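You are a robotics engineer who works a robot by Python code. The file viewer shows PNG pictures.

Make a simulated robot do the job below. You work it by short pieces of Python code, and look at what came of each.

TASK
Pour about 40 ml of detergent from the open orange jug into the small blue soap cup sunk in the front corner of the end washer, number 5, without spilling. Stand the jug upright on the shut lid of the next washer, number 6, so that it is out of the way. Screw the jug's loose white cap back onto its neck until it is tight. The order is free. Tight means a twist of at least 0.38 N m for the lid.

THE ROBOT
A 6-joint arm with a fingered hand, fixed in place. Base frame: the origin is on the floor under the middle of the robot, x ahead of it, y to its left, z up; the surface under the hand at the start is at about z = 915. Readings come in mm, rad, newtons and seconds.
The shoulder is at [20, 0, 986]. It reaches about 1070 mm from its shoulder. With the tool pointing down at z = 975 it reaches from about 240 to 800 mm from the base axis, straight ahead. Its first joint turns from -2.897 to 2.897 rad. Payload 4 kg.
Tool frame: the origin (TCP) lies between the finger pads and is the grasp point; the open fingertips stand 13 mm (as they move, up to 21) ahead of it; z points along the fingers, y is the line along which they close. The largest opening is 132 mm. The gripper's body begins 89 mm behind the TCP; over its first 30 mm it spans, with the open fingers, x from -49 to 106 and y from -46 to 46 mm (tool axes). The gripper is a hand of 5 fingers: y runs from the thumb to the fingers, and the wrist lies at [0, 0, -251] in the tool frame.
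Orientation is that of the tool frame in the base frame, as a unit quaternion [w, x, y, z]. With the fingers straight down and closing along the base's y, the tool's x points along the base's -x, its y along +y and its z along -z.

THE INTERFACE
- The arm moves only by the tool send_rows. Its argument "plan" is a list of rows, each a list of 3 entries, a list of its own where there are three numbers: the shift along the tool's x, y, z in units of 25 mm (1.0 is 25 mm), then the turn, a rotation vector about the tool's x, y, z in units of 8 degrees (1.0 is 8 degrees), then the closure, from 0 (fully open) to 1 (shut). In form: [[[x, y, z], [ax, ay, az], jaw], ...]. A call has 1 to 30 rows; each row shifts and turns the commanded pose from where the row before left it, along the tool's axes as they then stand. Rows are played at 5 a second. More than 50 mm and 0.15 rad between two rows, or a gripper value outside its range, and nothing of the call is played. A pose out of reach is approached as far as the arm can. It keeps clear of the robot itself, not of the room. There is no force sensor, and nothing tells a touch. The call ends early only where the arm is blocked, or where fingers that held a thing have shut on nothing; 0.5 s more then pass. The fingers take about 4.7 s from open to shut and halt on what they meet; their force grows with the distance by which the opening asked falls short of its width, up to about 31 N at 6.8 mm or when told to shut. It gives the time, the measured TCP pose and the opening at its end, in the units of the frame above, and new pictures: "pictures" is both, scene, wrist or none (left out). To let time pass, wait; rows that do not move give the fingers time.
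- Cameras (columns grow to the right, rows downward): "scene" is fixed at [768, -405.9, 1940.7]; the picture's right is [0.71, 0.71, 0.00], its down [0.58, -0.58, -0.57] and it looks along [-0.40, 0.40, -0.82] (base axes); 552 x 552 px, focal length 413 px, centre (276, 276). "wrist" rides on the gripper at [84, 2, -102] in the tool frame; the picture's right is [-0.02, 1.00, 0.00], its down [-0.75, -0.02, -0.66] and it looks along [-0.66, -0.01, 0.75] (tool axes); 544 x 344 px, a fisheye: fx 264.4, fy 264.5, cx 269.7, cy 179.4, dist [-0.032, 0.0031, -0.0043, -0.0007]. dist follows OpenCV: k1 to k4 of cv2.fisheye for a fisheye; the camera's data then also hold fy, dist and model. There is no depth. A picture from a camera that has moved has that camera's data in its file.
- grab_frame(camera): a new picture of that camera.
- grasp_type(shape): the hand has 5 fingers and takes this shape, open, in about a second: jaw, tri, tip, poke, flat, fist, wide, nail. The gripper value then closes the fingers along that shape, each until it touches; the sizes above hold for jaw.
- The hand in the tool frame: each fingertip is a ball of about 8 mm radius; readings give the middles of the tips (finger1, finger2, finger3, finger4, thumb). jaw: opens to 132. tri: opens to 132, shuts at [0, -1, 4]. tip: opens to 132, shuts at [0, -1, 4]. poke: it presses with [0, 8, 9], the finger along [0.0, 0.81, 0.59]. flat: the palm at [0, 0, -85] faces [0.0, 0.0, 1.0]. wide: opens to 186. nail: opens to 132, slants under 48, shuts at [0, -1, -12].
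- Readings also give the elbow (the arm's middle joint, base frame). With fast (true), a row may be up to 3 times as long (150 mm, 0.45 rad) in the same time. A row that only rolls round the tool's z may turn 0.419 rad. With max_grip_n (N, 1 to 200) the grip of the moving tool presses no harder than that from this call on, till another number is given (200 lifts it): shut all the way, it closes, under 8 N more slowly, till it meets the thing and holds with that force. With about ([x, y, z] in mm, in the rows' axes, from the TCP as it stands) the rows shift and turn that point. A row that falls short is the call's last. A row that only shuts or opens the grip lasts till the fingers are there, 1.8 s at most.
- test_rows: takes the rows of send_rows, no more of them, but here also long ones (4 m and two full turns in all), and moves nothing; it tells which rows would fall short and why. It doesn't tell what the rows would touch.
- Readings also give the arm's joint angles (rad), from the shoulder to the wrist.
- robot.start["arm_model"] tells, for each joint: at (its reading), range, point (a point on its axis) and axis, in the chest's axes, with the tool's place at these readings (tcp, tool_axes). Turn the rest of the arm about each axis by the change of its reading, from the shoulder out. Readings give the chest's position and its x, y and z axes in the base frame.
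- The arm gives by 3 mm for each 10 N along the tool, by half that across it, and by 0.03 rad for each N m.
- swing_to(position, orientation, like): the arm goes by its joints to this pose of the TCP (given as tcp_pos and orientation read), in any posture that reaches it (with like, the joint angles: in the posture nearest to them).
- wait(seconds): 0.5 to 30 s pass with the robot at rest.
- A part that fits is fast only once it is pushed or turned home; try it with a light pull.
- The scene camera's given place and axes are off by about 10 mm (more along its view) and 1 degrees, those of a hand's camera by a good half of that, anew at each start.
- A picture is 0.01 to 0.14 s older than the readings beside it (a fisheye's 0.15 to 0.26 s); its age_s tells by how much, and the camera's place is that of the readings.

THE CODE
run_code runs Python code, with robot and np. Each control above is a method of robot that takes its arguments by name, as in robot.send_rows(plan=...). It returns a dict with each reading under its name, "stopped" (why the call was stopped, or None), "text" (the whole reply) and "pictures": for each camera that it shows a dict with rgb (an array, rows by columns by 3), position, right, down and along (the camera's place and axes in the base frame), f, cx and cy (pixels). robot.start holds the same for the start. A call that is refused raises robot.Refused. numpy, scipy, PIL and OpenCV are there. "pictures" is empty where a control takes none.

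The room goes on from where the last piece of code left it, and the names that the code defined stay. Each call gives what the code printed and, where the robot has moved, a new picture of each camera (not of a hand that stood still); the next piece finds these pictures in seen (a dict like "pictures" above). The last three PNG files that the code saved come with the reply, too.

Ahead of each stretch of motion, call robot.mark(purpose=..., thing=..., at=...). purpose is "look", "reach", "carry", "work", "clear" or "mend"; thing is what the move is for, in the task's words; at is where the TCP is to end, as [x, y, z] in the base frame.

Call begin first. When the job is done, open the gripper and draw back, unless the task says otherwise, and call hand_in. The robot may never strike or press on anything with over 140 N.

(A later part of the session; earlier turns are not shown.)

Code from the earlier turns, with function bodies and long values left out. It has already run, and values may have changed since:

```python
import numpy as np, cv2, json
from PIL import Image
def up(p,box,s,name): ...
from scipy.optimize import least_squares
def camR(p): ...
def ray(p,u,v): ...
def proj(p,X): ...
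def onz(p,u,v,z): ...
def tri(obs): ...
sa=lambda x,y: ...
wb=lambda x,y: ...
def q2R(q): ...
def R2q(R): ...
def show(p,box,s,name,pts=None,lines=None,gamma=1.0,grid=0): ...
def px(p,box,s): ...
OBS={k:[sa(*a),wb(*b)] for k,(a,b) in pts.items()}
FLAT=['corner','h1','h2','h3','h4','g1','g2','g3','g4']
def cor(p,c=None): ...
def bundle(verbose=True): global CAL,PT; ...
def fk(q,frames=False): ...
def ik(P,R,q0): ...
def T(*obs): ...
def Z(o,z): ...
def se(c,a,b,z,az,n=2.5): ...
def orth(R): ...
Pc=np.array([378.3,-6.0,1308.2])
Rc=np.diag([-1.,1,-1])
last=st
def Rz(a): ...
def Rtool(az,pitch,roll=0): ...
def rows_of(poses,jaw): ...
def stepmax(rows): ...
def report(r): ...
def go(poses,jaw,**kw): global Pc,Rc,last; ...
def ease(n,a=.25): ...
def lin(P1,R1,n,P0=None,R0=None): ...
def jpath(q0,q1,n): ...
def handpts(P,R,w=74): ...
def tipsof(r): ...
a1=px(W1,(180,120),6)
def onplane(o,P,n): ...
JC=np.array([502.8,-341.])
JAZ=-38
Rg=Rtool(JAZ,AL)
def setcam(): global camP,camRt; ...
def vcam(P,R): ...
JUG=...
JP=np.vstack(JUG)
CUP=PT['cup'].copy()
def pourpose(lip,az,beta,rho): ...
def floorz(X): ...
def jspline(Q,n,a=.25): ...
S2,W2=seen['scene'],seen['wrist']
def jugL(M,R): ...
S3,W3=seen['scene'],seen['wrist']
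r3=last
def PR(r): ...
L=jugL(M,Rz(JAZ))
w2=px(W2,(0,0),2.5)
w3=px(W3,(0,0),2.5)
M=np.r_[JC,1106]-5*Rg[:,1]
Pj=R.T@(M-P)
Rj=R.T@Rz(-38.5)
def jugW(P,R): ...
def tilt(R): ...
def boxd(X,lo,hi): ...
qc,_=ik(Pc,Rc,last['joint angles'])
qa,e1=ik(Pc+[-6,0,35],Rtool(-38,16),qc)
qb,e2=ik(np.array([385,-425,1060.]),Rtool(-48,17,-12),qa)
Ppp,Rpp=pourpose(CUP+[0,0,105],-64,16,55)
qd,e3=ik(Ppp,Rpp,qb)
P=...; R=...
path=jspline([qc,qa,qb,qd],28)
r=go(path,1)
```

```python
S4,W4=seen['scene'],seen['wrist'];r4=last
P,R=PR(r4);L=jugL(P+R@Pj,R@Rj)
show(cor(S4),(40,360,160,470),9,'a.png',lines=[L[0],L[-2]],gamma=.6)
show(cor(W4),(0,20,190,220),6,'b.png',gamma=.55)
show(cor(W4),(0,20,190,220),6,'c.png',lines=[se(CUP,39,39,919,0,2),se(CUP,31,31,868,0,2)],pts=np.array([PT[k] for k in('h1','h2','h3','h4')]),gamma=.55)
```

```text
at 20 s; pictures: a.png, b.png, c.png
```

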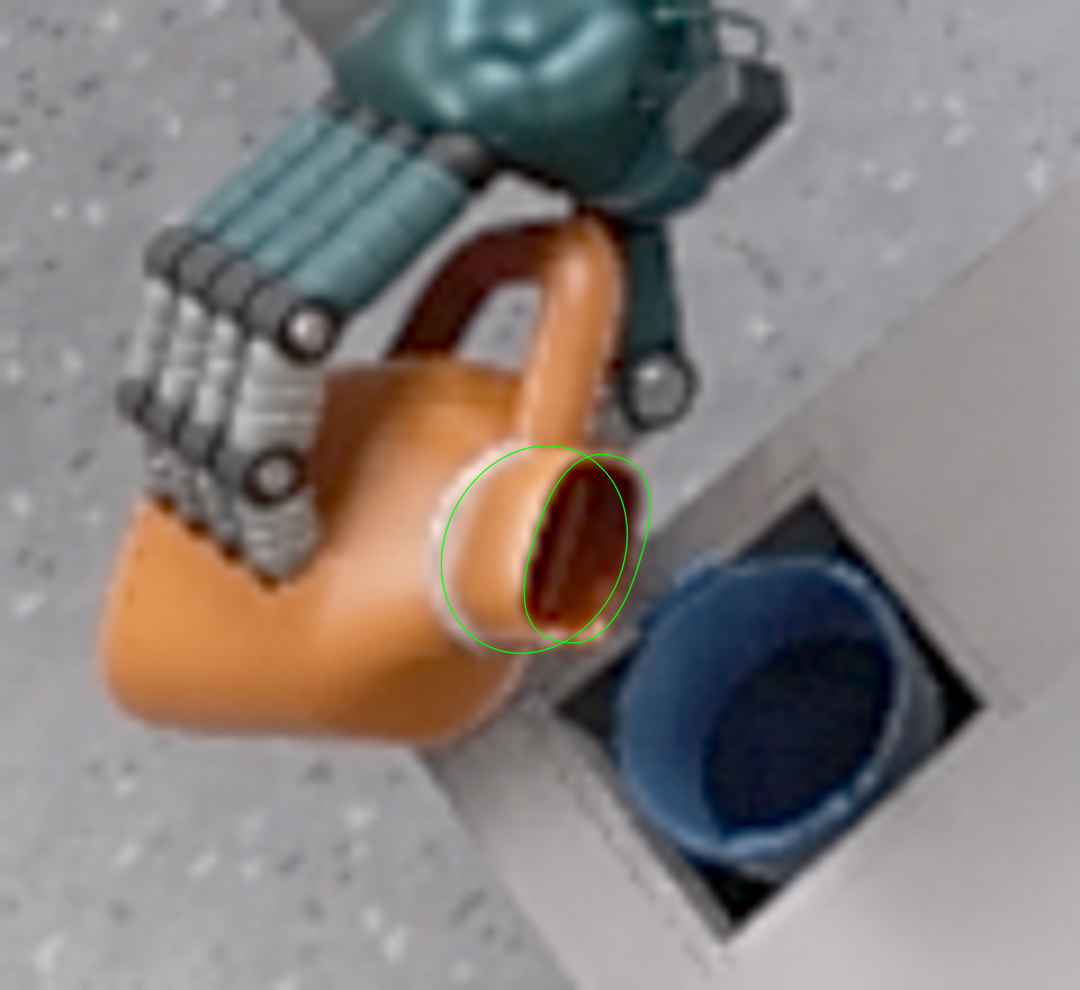

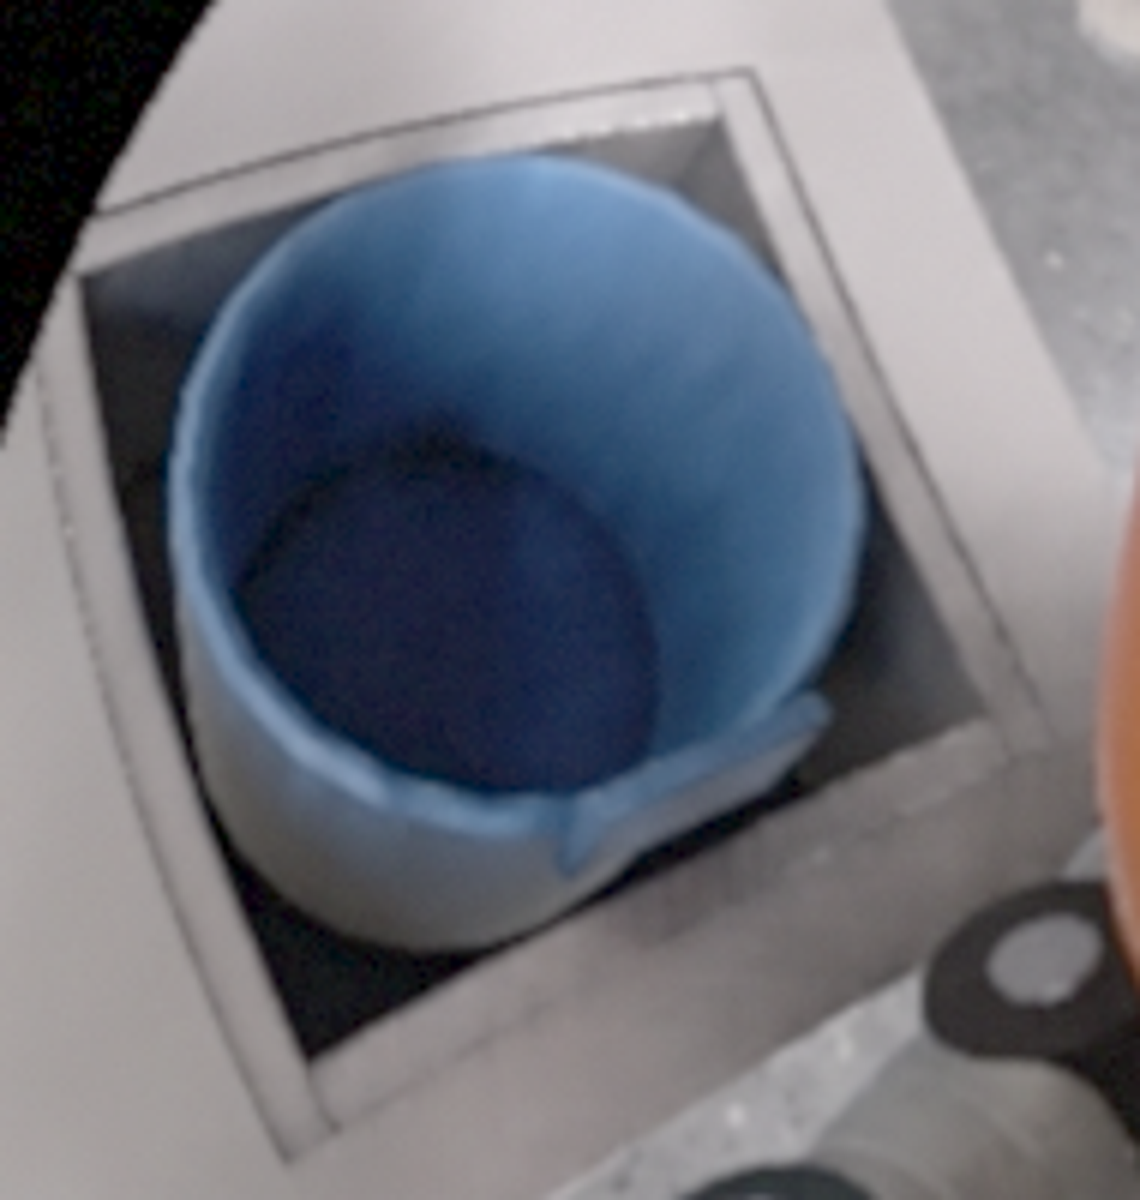

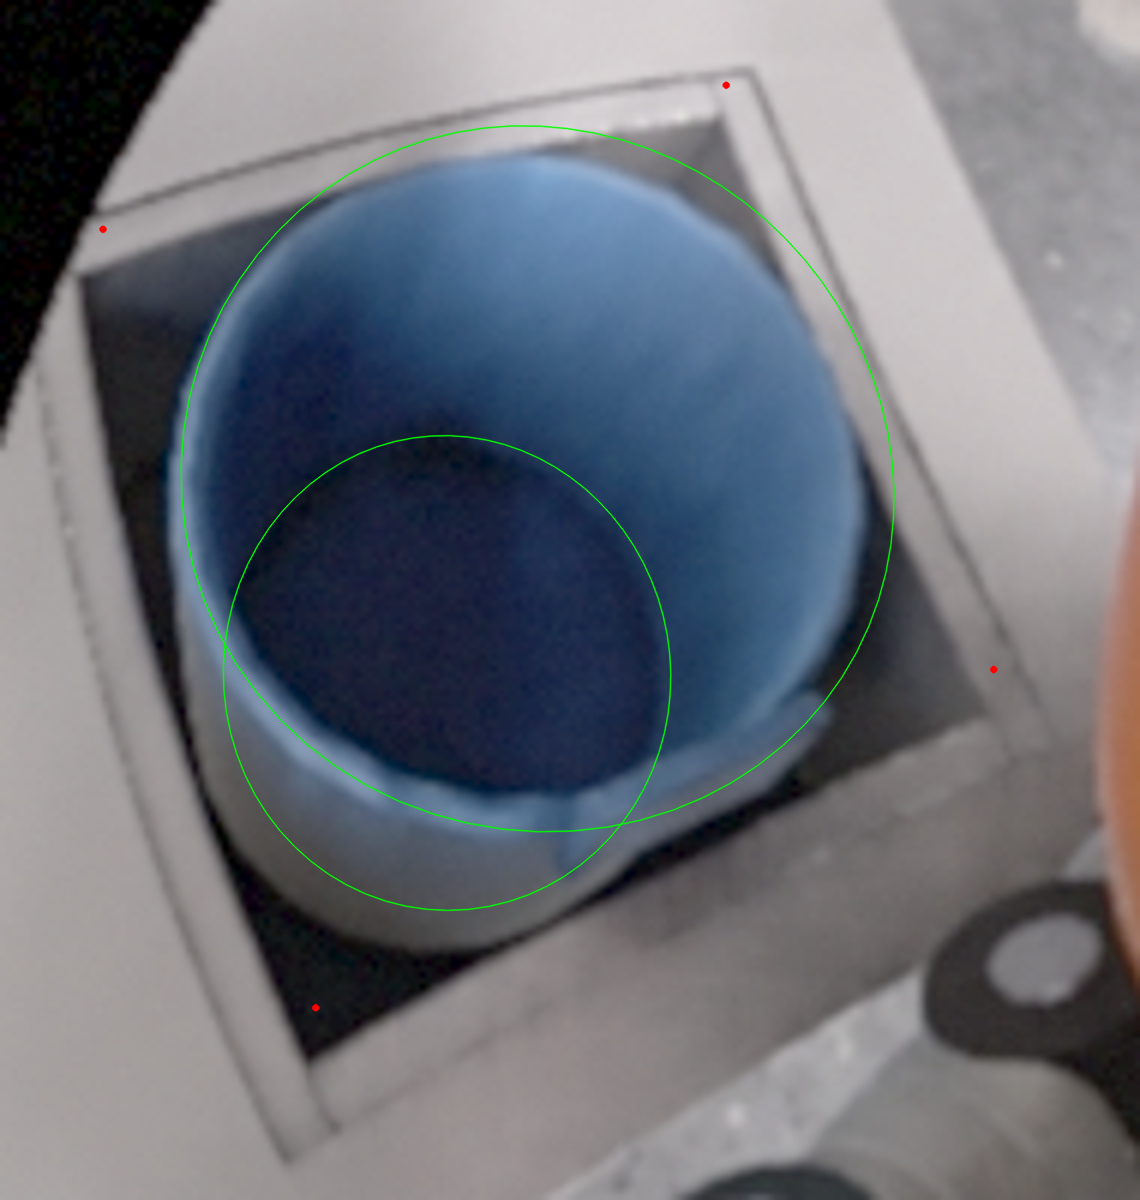

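```python
w4=px(W4,(0,20),6);s4=px(S4,(40,360),9);s3c=px(S3,(95,410),16)
for k,o,s in (('h1',w4(989,717),s4(552,712)),('h2',w4(307,1063),s4(813,489)),('h3',w4(76,274),s4(988,706)),('h4',w4(720,116),s4(728,942))): OBS[k]+=[o,s]
OBS.pop('cup');OBS.pop('handleR');OBS.pop('g4');FLAT.remove('g4')
bundle();setcam()
rimo=[w4(*p) for p in[(520,153),(640,178),(735,235),(810,335),(863,500),(845,620),(490,835),(385,812),(290,750),(205,640),(168,490),(195,365),(290,232),(400,172)]]
rimi=[w4(*p) for p in[(500,792),(400,778),(310,722),(238,610),(203,490),(222,375)]]
rimcS=[s3c(*p) for p in[(530,198),(660,240),(722,400),(690,530),(600,645),(440,705),(300,665),(225,460),(280,330),(420,225)]]
bot=[w4(*p) for p in[(255,550),(310,485),(400,450),(500,455),(580,500),(635,575),(660,670),(650,740)]]
botS=[s4(*p) for p in[(718,825),(703,780),(718,715),(760,665),(820,637),(870,637)]]
def circ_res(obs,c,z,r): return np.array([np.linalg.norm(Z(o,z)[:2]-c)-r for o in obs])
def fcup(x):
    c=x[:2];return np.r_[circ_res(rimo,c,x[2],x[3]),circ_res(rimi,c,x[2],x[4]),.6*circ_res(rimcS,c,x[2],(x[3]+x[4])/2),circ_res(bot,c,x[5],x[6]),.5*circ_res(botS,c,x[5],x[6])]
s=least_squares(fcup,[349,-473,919,38,35,868,31]);print(s.x,s.fun.round(1),np.sqrt(np.diag(np.linalg.inv(s.jac.T@s.jac)))*.4)
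CU=s.x
show(cor(W4),(0,20,190,220),5,'c.png',lines=[se(CU,CU[3],CU[3],CU[2],0,2),se(CU,CU[6],CU[6],CU[5],0,2)],pts=np.array([PT[k] for k in('h1','h2','h3','h4')]),gamma=.5)
```

```text
corner [ 287.1 -541.6  914.6] [ 0.  -0.2 -0.2 -0.5  0.4 -0.5]
h1 [ 307.1 -511.5  914.4] [ 0.  -0.1 -0.6 -0.6 -0.1 -0.3 -0.2 -0.5]
h2 [ 307.9 -430.2  914.5] [ 0.2 -0.2  0.1 -0.3  0.3  0.   0.1 -0.1  0.2 -0.3]
h3 [ 388.6 -430.6  914.8] [ 0.5  0.2  0.3 -0.  -0.6  0.2  0.3 -0.   0.2 -0.1]
h4 [ 388.3 -511.1  914.7] [-0.5  0.3 -0.2  0.1 -0.1  0.  -0.3 -0.  -0.2 -0. ]
cap [482.7 -50.  956.2] [ 0.3  0.7  0.2  0.5 -0.2  0.5]
latchA [ 379.3 -336.3  927.1] [ 0.  -0.2  0.3 -0.4  0.7 -0.1]
latchB [ 380.2 -294.3  925.9] [ 0.1  0.3 -0.   0.2 -0.2  0.2]
mouth [ 501.2 -340.9 1105.2] [-0.2  0.   0.   0.5 -0.3  0. ]
five [ 581.9 -472.8 1059.2] [ 0.   0.  -0.1  0.1 -0.1  0. ]
handleL [ 438.9 -223.8  956. ] [-0.1 -0.   0.   0. ]
g1 [309.2 155.1 914.6] [-0.5  0.3  0.3  0.1]
g2 [309.6 236.3 914.6] [ 0.  0.  0. -0.]
g3 [390.3 236.9 914.6] [ 0.   0.1  0.  -0.1]
six [ 584.8  193.7 1058.5] [-0.2  0.2  0.2  0.1]
latchA6 [381.3 335.6 920.5] [-0.1  0.2  0.2  0. ]
start [ 870.9 -132.   989.8] [-0.1  0.   0.1  0. ]
b1 [869.4 -73.7 988.4] [ 0.1 -0.1 -0.1 -0.1]
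b4 [871.3  53.8 988.2] [-0.2  0.1  0.3  0.1]
led [ 880.2   11.  1010.9] [ 0.1 -0.1 -0.2 -0.1]
pan1 [ 890.8   82.3 1036.7] [-0.2  0.2  0.3  0.2]
hL6 [443.7 436.6 954.6] [ 0.4 -1.  -0.9 -0.1]
labA [ 483.2 -299.6 1018.1] [-0.  0. -0. -0.]
labB [ 482.9 -297.8  958.3] [-0.2  0.1 -0.1 -0.1]
known [-0.9 -0.9];known [-0.5  0.3];known [-0.5 -0.4];known [-0.8 -0.2];known [-0.6  0. ];known [0.3 0.1];known [1.2 1.8];known [-0.3  0.5];known [-1.5  0.9];known [0.5 0.4];known [ 0.7 -0. ];known [ 0.1 -0.1];known [0.1 0.2];
CAL [ 3.67   5.645  8.256  0.673  0.508  0.148 -1.701  0.334  3.411 -0.234 -0.728  0.863] 
sd [1.705 1.99  1.292 0.133 0.11  0.082 0.907 0.631 0.694 0.079 0.101 0.093 1.01  1.335 1.085]
[ 348.1   -471.099  920.582   36.975   33.681  873.604   29.514] [-0.2 -0.   0.1 -0.8 -0.1 -0.  -0.2  0.1 -0.1  0.   0.5  0.2  0.1 -0.3 -0.7  0.1  0.1 -0.7  0.1  0.3  0.3  0.5 -0.2 -0.2  0.3  0.1  0.2  0.8  0.8
  0.  -0.2  0.3 -0.3 -0.   0.2  0.1  0.3 -0.1  0.1  0.1 -0.2 -0.5 -0.3  0.3] [0.137 0.148 0.295 0.134 0.176 0.85  0.355]
at 20 s; pictures: c.png
```

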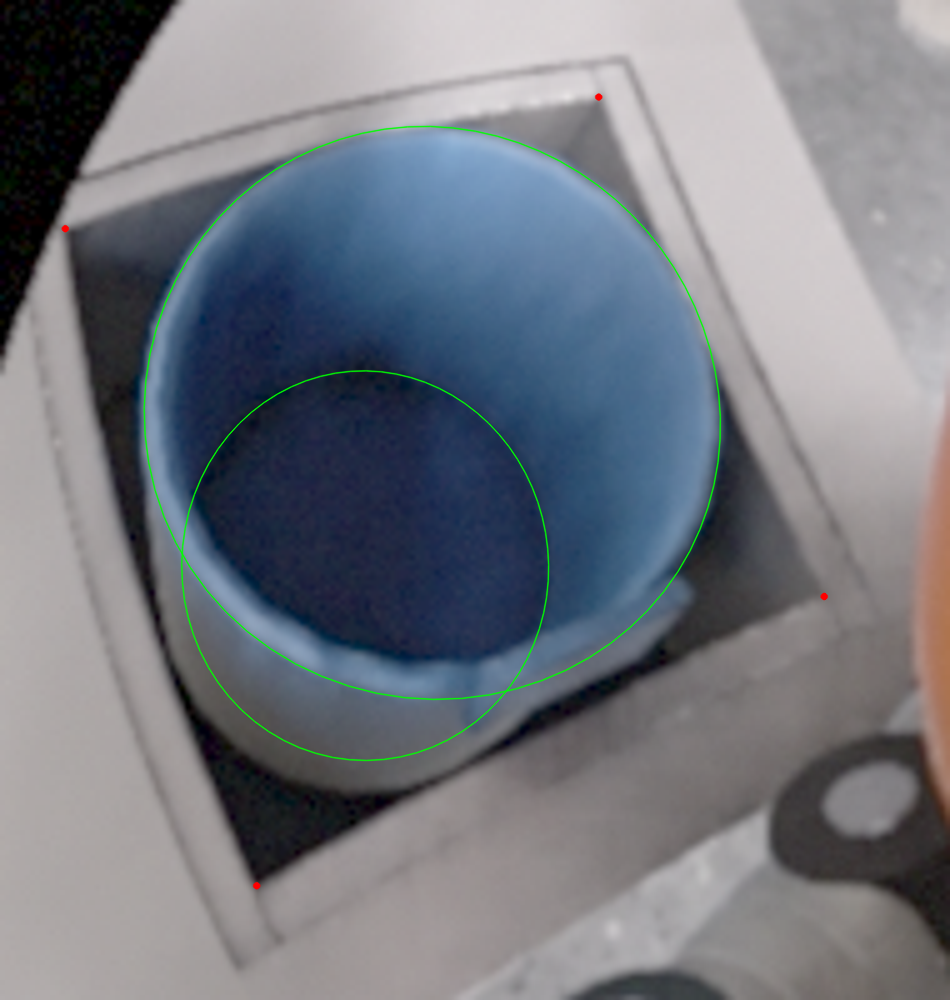

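```python
CUP=CU[:3].copy()
def rcup(z): return CU[6]+(CU[4]-CU[6])*(z-CU[5])/(CU[2]-CU[5])
def vol(z):
    a,b=CU[6],rcup(z);return np.pi*(z-CU[5])*(a*a+a*b+b*b)/3/1000
def zvol(v):
    z=np.linspace(CU[5],CU[2],500);return np.interp(v,vol(z),z)
def sample(p,X):
    uv=proj(cor(p),X.reshape(-1,3)).reshape(X.shape[:-1]+(2,)).astype(np.float32)
    return cv2.remap(p['rgb'],uv[...,0],uv[...,1],cv2.INTER_CUBIC)
PD=np.array([np.cos(np.radians(22)),np.sin(np.radians(22)),0])
def hl(rho): return np.interp(rho,[40,55,65,70,80,100],[125,103,80,72,62,62])
def pp(rho): return pourpose(CUP-PD*np.interp(rho,[55,65],[0,6])+[0,0,hl(rho)],-64,16,rho)
RHO=55
def tiltto(rho,n,hold=0,**kw):
    global RHO
    path=[pp(RHO+(rho-RHO)*s) for s in ease(n)]+[pp(rho)]*hold
    print('clear',min((lambda X:(X[:,2]-floorz(X)).min())(jugW(*p)) for p in path).round(),'tilt',tilt(path[-1][1]).round(1))
    r=go(path,1,**kw);RHO=rho;return r
def view(pics,name='a.png',marks=()):
    S,W=pics['scene'],pics['wrist'];L=[se(CU,rcup(zvol(v)),rcup(zvol(v)),zvol(v),0,2) for v in marks]
    show(cor(S),(70,385,160,470),9,'/tmp/s.png',gamma=.55,lines=L)
    show(cor(W),(0,0,170,153),5,'/tmp/w.png',gamma=.55,lines=L)
    Image.fromarray(np.hstack([np.array(Image.open('/tmp/s.png')),np.array(Image.open('/tmp/w.png'))])).save(name)
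print([(rho,(lambda X:(X[:,2]-floorz(X)).min())(jugW(*pp(rho))).round(),ik(*pp(rho),qd)[0][3].round(3)) for rho in(55,60,65,70,75,80,90)])
robot.mark(purpose='work',thing='pour detergent into the blue soap cup',at=pp(78)[0].round().tolist())
r=tiltto(65,7,pictures='both');view(r['pictures'])
```

```text
[(55, np.float64(38.0), np.float64(2.545)), (60, np.float64(32.0), np.float64(2.541)), (65, np.float64(26.0), np.float64(2.541)), (70, np.float64(24.0), np.float64(2.534)), (75, np.float64(26.0), np.float64(2.524)), (80, np.float64(27.0), np.float64(2.515)), (90, np.float64(41.0), np.float64(2.494))]
clear 26.0 tilt 62.5
t 21.7 stop None P [ 251.6 -520.7  971.1] dP [ 0.9 -1.3 -0.1] dR(base) [-0.004 -0.005 -0.   ] w 51.6 q [1.251, 0.431, 0.0, 2.539, -0.291, -1.105, 0.141]
at 22 s; pictures: scene, wrist, s.png, w.png, a.png
```

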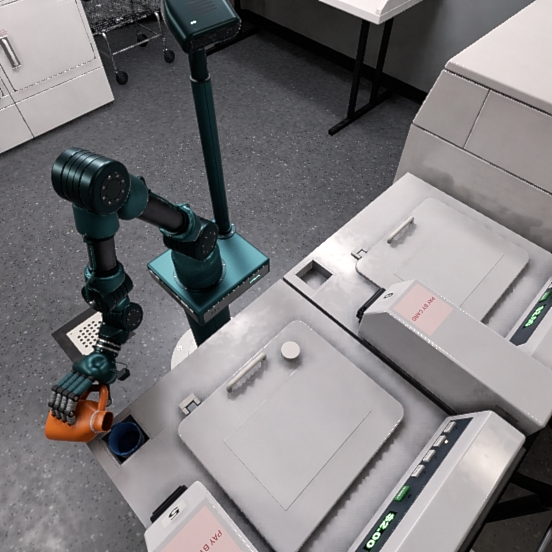

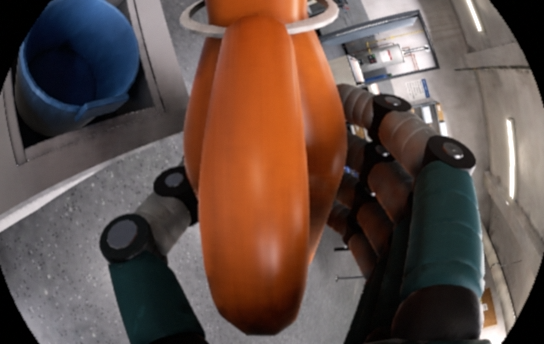

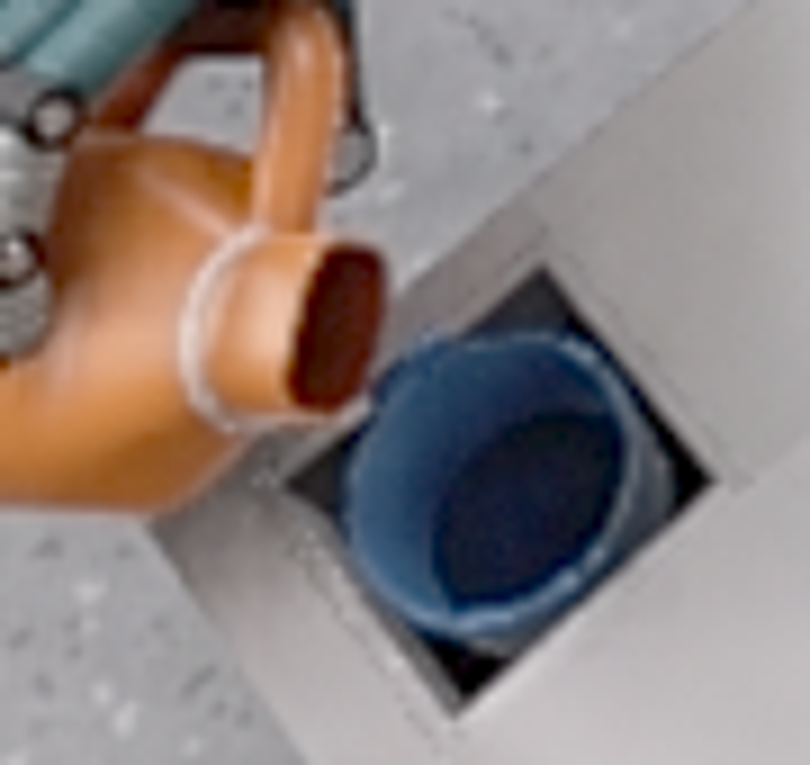

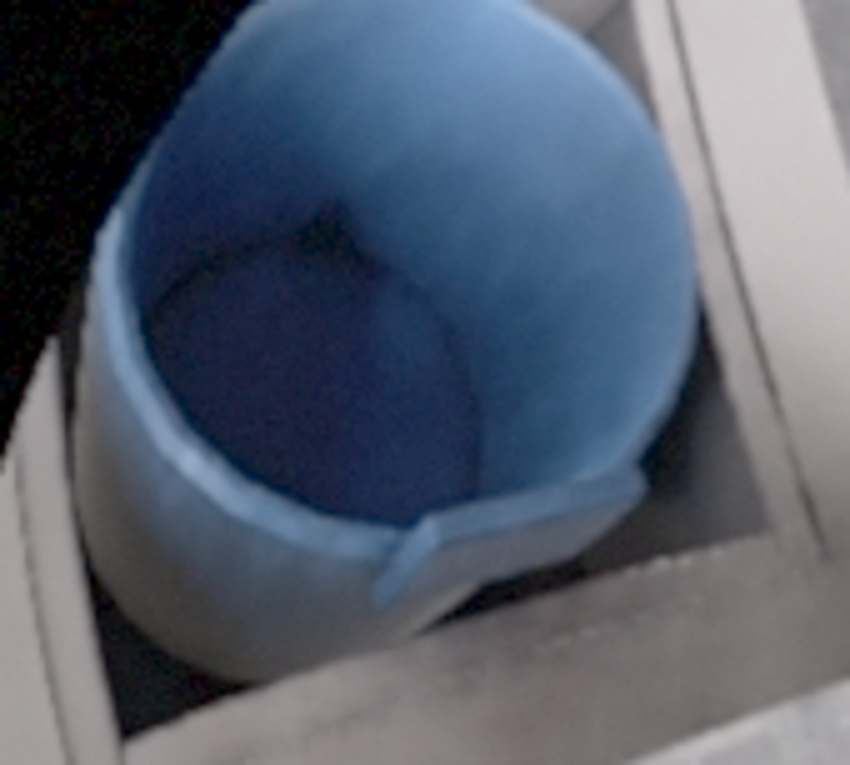

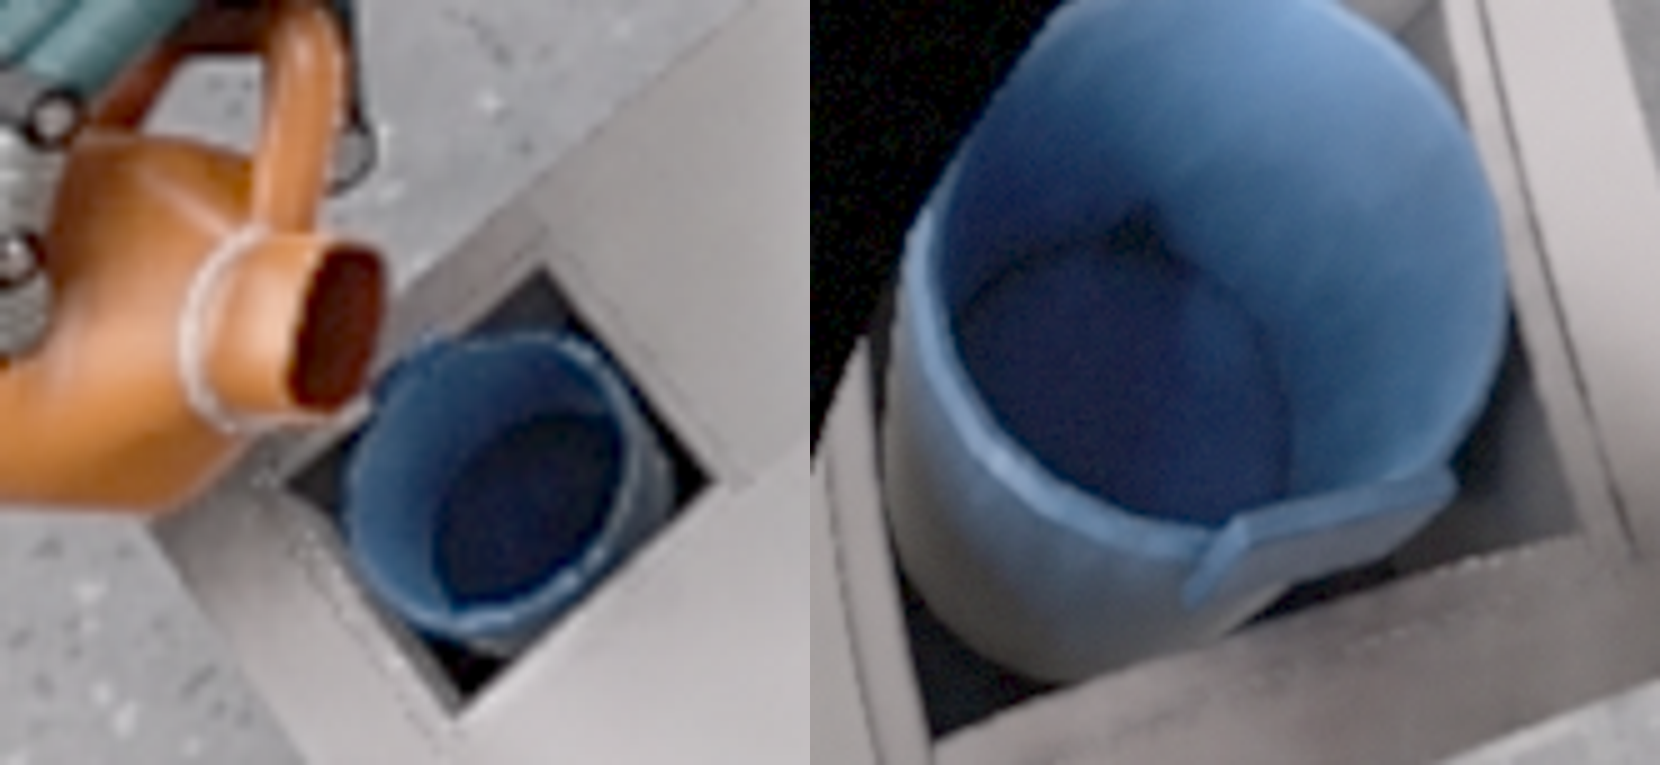

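```python
S5,W5=seen['scene'],seen['wrist']
def view(pics,name='a.png',marks=()):
    S,W=pics['scene'],pics['wrist'];L=[se(CU,rcup(zvol(v)),rcup(zvol(v)),zvol(v),0,2) for v in marks]
    show(cor(S),(70,385,160,470),9,'/tmp/s.bmp',gamma=.55,lines=L)
    show(cor(W),(0,0,170,153),5,'/tmp/w.bmp',gamma=.55,lines=L)
    Image.fromarray(np.hstack([np.array(Image.open('/tmp/s.bmp')),np.array(Image.open('/tmp/w.bmp'))])).save(name)
r=tiltto(69.5,4,pictures='both');view(r['pictures'],marks=(0,40))
# model of the jug's contents against tilt
g=np.mgrid[-44:44:2.,-29:29:1.,-175:0:1.].reshape(3,-1).T+[1,.5,.5]
zz=[-176,-62,-52,-43,-34,-28,0];aa=np.interp(g[:,2],zz,[42,42,39,32,23,19.5,19.5]);bb=aa*.65
g=g[(abs(g[:,0]/aa)**2.5+abs(g[:,1]/bb)**2.5)<1]
def cap_ml(rho):
    R=Rtool(-64,16,-rho)@Rj;return ((g@R[2])<(JUG[0]*.93@R[2]).min()).sum()*2/1000
print(len(g)*2/1000,[(r_,round(cap_ml(r_))) for r_ in range(55,100,3)])
```

```text
clear 24.0 tilt 66.7
t 22.9 stop None P [ 250.7 -522.8  972. ] dP [ 0.7 -0.6  0.1] dR(base) [-0.     0.     0.002] w 51.6 q [1.257, 0.431, 0.0, 2.534, -0.297, -1.096, 0.054]
542.56 [(55, 526), (58, 522), (61, 515), (64, 506), (67, 495), (70, 480), (73, 460), (76, 434), (79, 396), (82, 343), (85, 283), (88, 222), (91, 163), (94, 107), (97, 59)]
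at 23 s; pictures: scene, wrist, a.png
```

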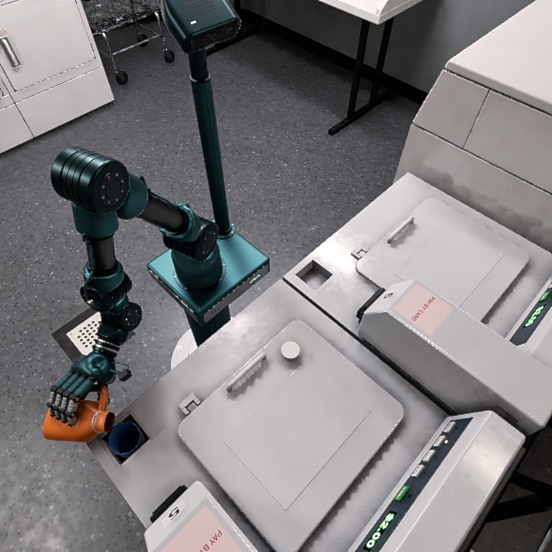

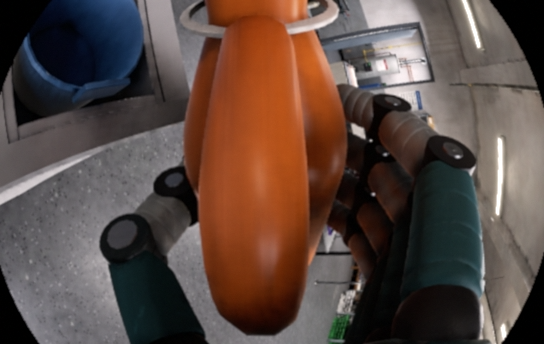

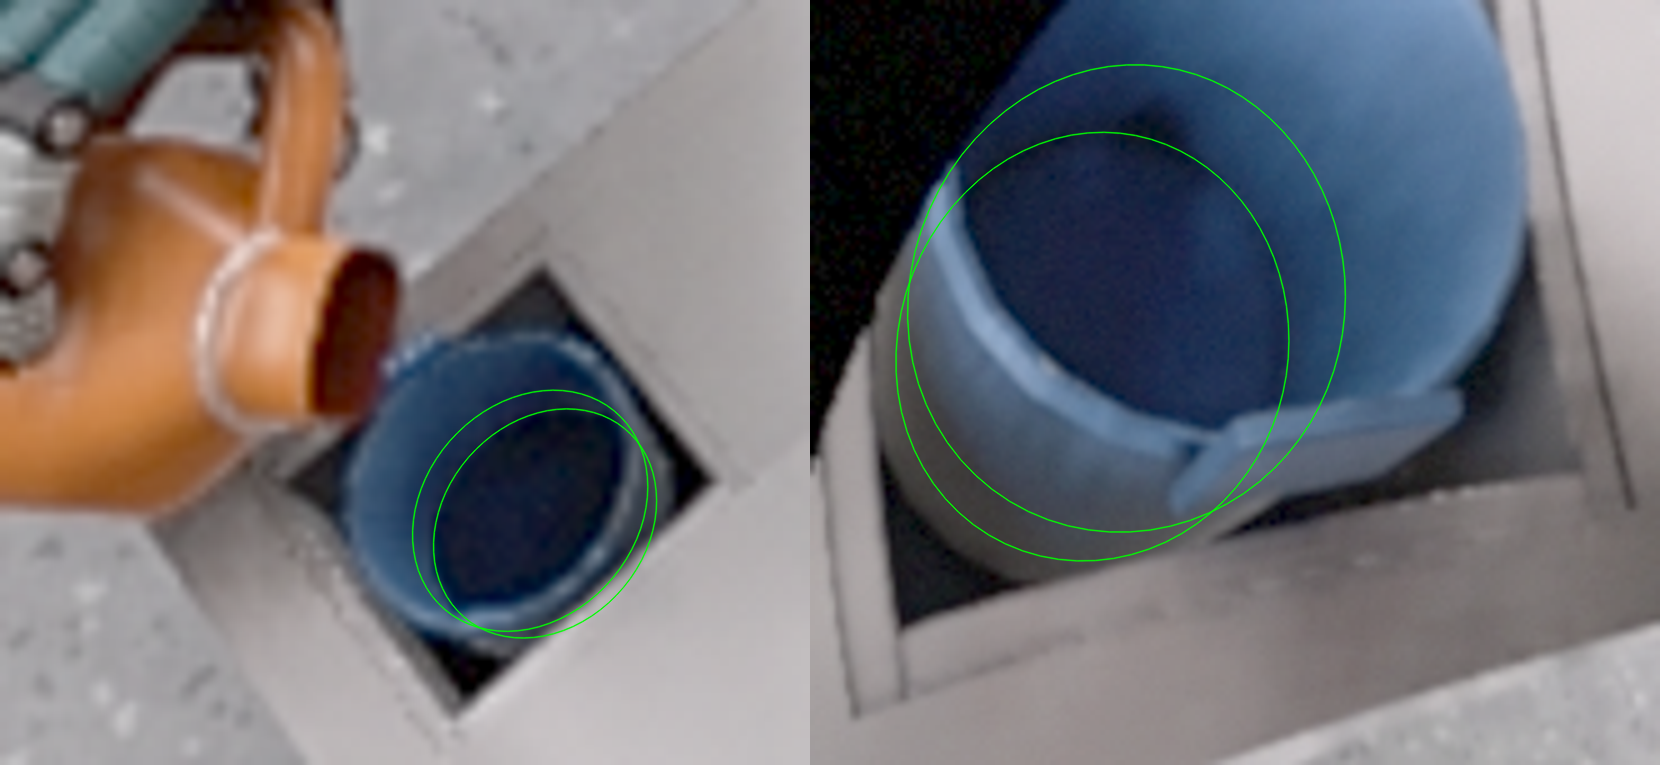

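```python
def stats(pics,r):
    gx=np.mgrid[-22:23:2.,-22:23:2.].transpose(1,2,0);X=np.concatenate([gx+CU[:2],np.full(gx.shape[:2]+(1,),CU[5])],2)
    out=[]
    for p in(pics['scene'],pics['wrist']):
        c=cor(p);o=c['position'];Y=X+(o-X)*((CU[2]-CU[5])/(o[2]-CU[5]))
        uv=proj(c,X.reshape(-1,3)).reshape(gx.shape)
        m=(np.linalg.norm(gx,axis=2)<25)&(np.linalg.norm(Y[...,:2]-CU[:2],axis=2)<28)&(uv[...,1]>2)
        if 'dist' in p: m&=np.linalg.norm(uv-[270,179],axis=2)<275
        s=sample(p,X)[m].astype(float);out+=list(s.mean(0)) if len(s) else [0,0,0]
    P,R=PR(r);Xm=P+(Pj+np.array([[[x,y,0] for x in(-8,-4,0,4,8)] for y in(-3,0,3,6)])@Rj.T)@R.T
    out+=list(sample(pics['scene'],Xm).reshape(-1,3).mean(0))
    return np.array(out)
prev=stats(r['pictures'],r);print(prev.round(1));LOG=[(RHO,r)]
for rho in(73,75.5,77.5):
    r=tiltto(rho,3,pictures='both');s_=stats(r['pictures'],r);print(rho,s_.round(1));LOG.append((rho,r))
    ch=abs(s_-prev);prev=s_
    if ch[:6].max()>5 or ch[6:].max()>10: print('change');break
view(r['pictures'])
```

```text
[ 2.1  3.7 10.6  4.5  9.1 25.8 26.   3.9  1. ]
clear 24.0 tilt 70.1
t 23.8 stop None P [ 251.8 -524.3  976. ] dP [ 1.9 -0.1  1.8] dR(base) [-0.001  0.002  0.004] w 51.6 q [1.258, 0.426, 0.0, 2.527, -0.297, -1.084, -0.009]
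73 [ 2.2  3.6 10.1  4.3  8.7 24.9 38.7  5.7  1.8]
change
at 24 s; pictures: scene, wrist, a.png
```

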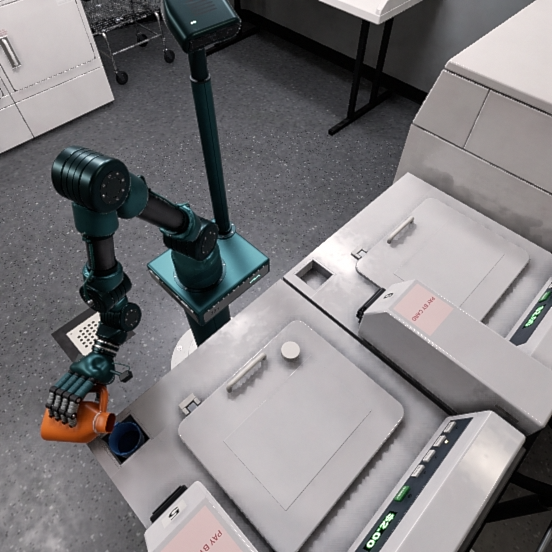

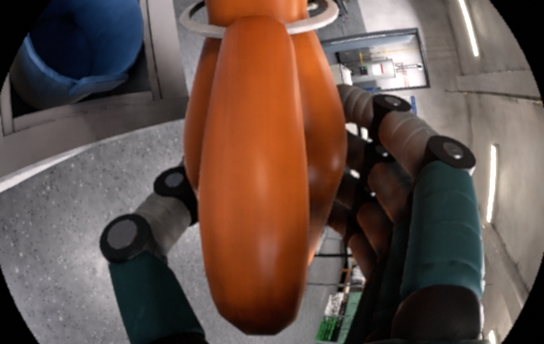

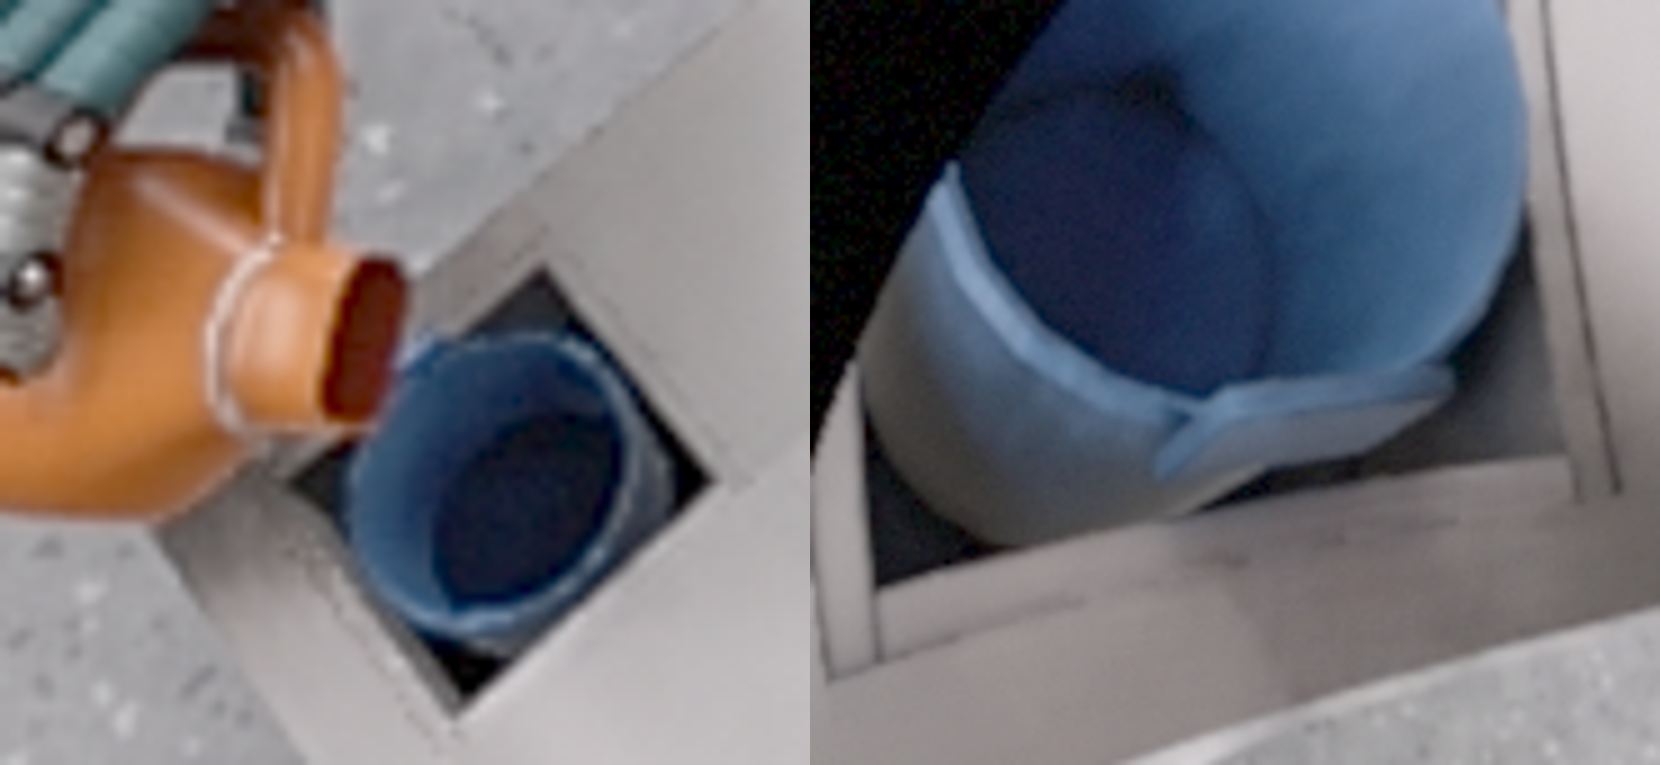

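```python
def creep(rhos):
    global prev,r
    for rho in rhos:
        r=tiltto(rho,3,pictures='both');s_=stats(r['pictures'],r);print(rho,s_.round(1));LOG.append((rho,r))
        d=s_-prev;prev=s_
        if abs(d[:6]).max()>4 or d[7:].max()>6 or d[6]<-8: print('change');break
    view(r['pictures'])
creep((75.5,77.5,79))
```

```text
clear 25.0 tilt 72.4
t 24.8 stop None P [ 250.1 -525.4  976.1] dP [ 0.1  0.2 -0.1] dR(base) [ 0.002  0.001 -0.003] w 51.6 q [1.25, 0.419, 0.0, 2.522, -0.26, -1.072, -0.014]
75.5 [ 2.2  3.6 10.   4.2  8.3 24.2 34.   4.2  1.8]
clear 26.0 tilt 74.3
t 25.8 stop None P [ 252.  -526.6  976.8] dP [ 1.8  0.  -0.9] dR(base) [ 0.004 -0.003  0.001] w 51.6 q [1.251, 0.415, 0.0, 2.519, -0.269, -1.065, -0.052]
77.5 [ 2.1  3.6 10.   4.7  9.5 26.5 38.4  6.3  3.8]
clear 27.0 tilt 75.7
t 26.6 stop None P [ 251.  -528.5  979.3] dP [ 0.5 -1.2  0.4] dR(base) [0.004 0.002 0.002] w 51.6 q [1.264, 0.414, 0.0, 2.517, -0.297, -1.058, -0.11]
79 [ 2.3  3.6  9.9  4.   8.7 24.9 40.6  6.4  1.7]
at 27 s; pictures: scene, wrist, a.png
```

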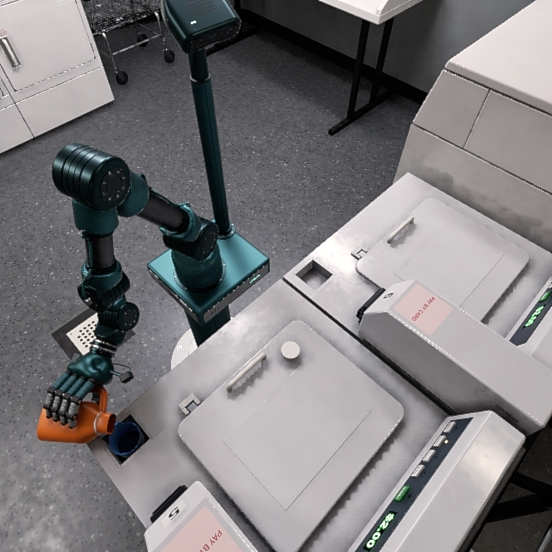

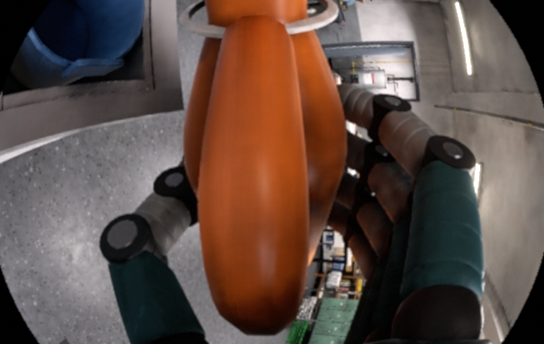

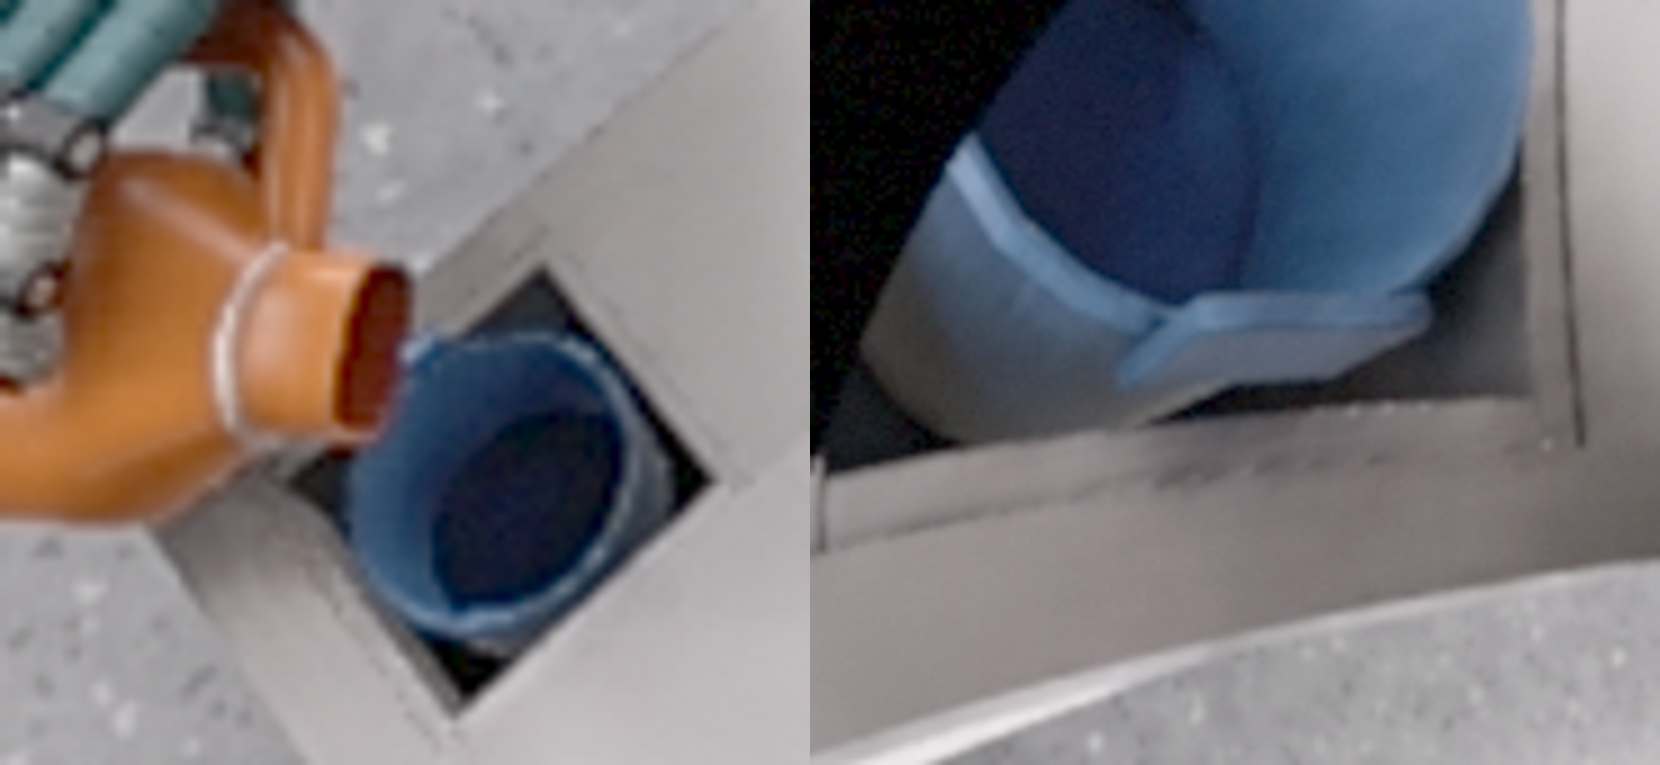

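```python
creep((80.3,81.6,82.9,84.2))
```

```text
clear 27.0 tilt 76.9
t 27.6 stop None P [ 251.8 -527.7  978.7] dP [ 1.   0.2 -1.5] dR(base) [-0.002 -0.002 -0.   ] w 51.6 q [1.251, 0.414, 0.0, 2.513, -0.265, -1.063, -0.098]
80.3 [ 2.3  3.7 10.   3.4  7.2 21.9 41.5  9.2  7.8]
change
at 28 s; pictures: scene, wrist, a.png
```

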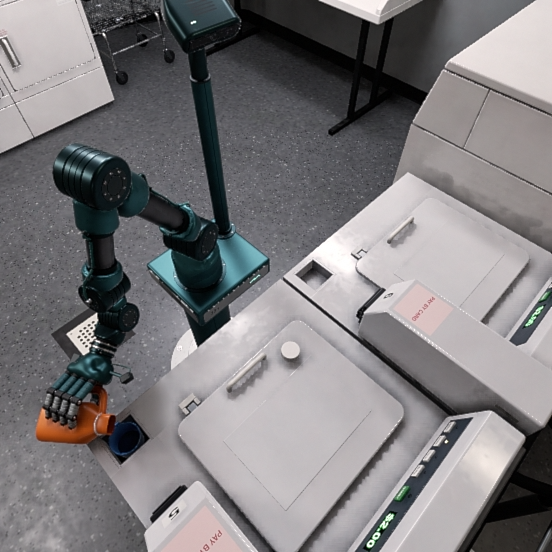

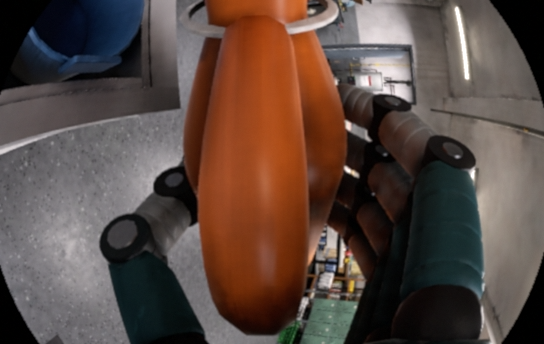

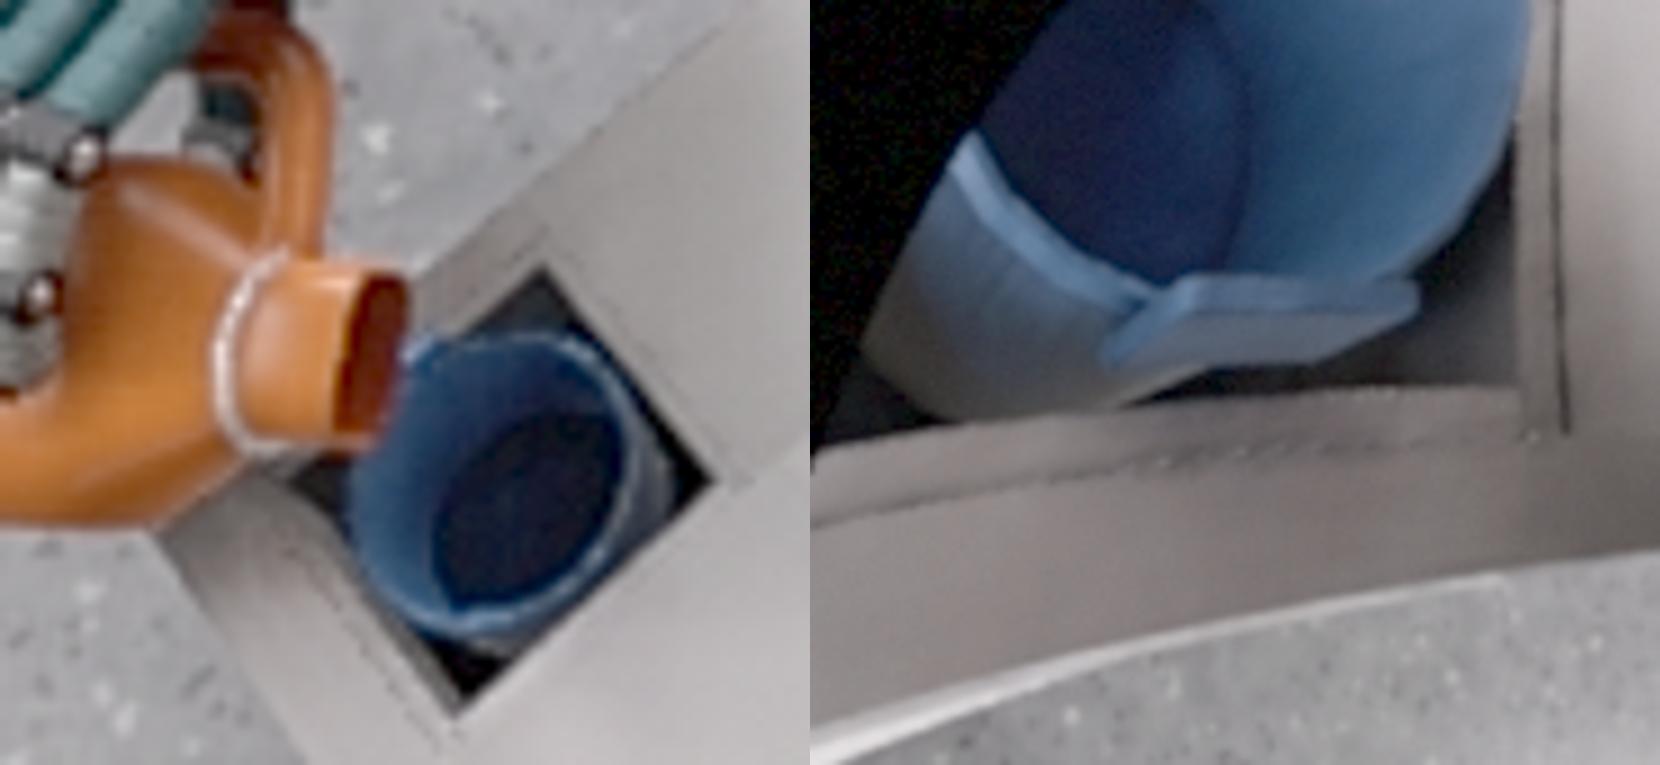

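```python
def creep(rhos):
    global prev,r
    for rho in rhos:
        r=tiltto(rho,3,pictures='both');s_=stats(r['pictures'],r);print(rho,s_.round(1));LOG.append((rho,r))
        d=s_-prev;prev=s_
        if abs(d[:3]).max()>1 or abs(d[3:6]).max()>4 or d[7:].max()>12 or d[6]<-12: print('change');break
    view(r['pictures'])
creep((81.6,82.9,84.2))
```

```text
clear 28.0 tilt 78.2
t 28.7 stop None P [ 252.4 -529.5  981.9] dP [ 1.3 -1.  -0.7] dR(base) [-0.    -0.002  0.001] w 51.6 q [1.251, 0.403, 0.0, 2.508, -0.26, -1.045, -0.117]
81.6 [ 2.4  3.6  9.9  3.9  8.1 23.7 48.5 10.4  6. ]
clear 30.0 tilt 79.4
t 29.7 stop None P [ 251.4 -528.3  984.3] dP [ 1.  -0.5 -0.6] dR(base) [ 0.    -0.001  0.   ] w 51.6 q [1.257, 0.4, 0.0, 2.51, -0.267, -1.04, -0.147]
82.9 [ 2.1  3.7 10.1  4.8 10.2 28.  50.  11.8  7.2]
change
at 30 s; pictures: scene, wrist, a.png
```

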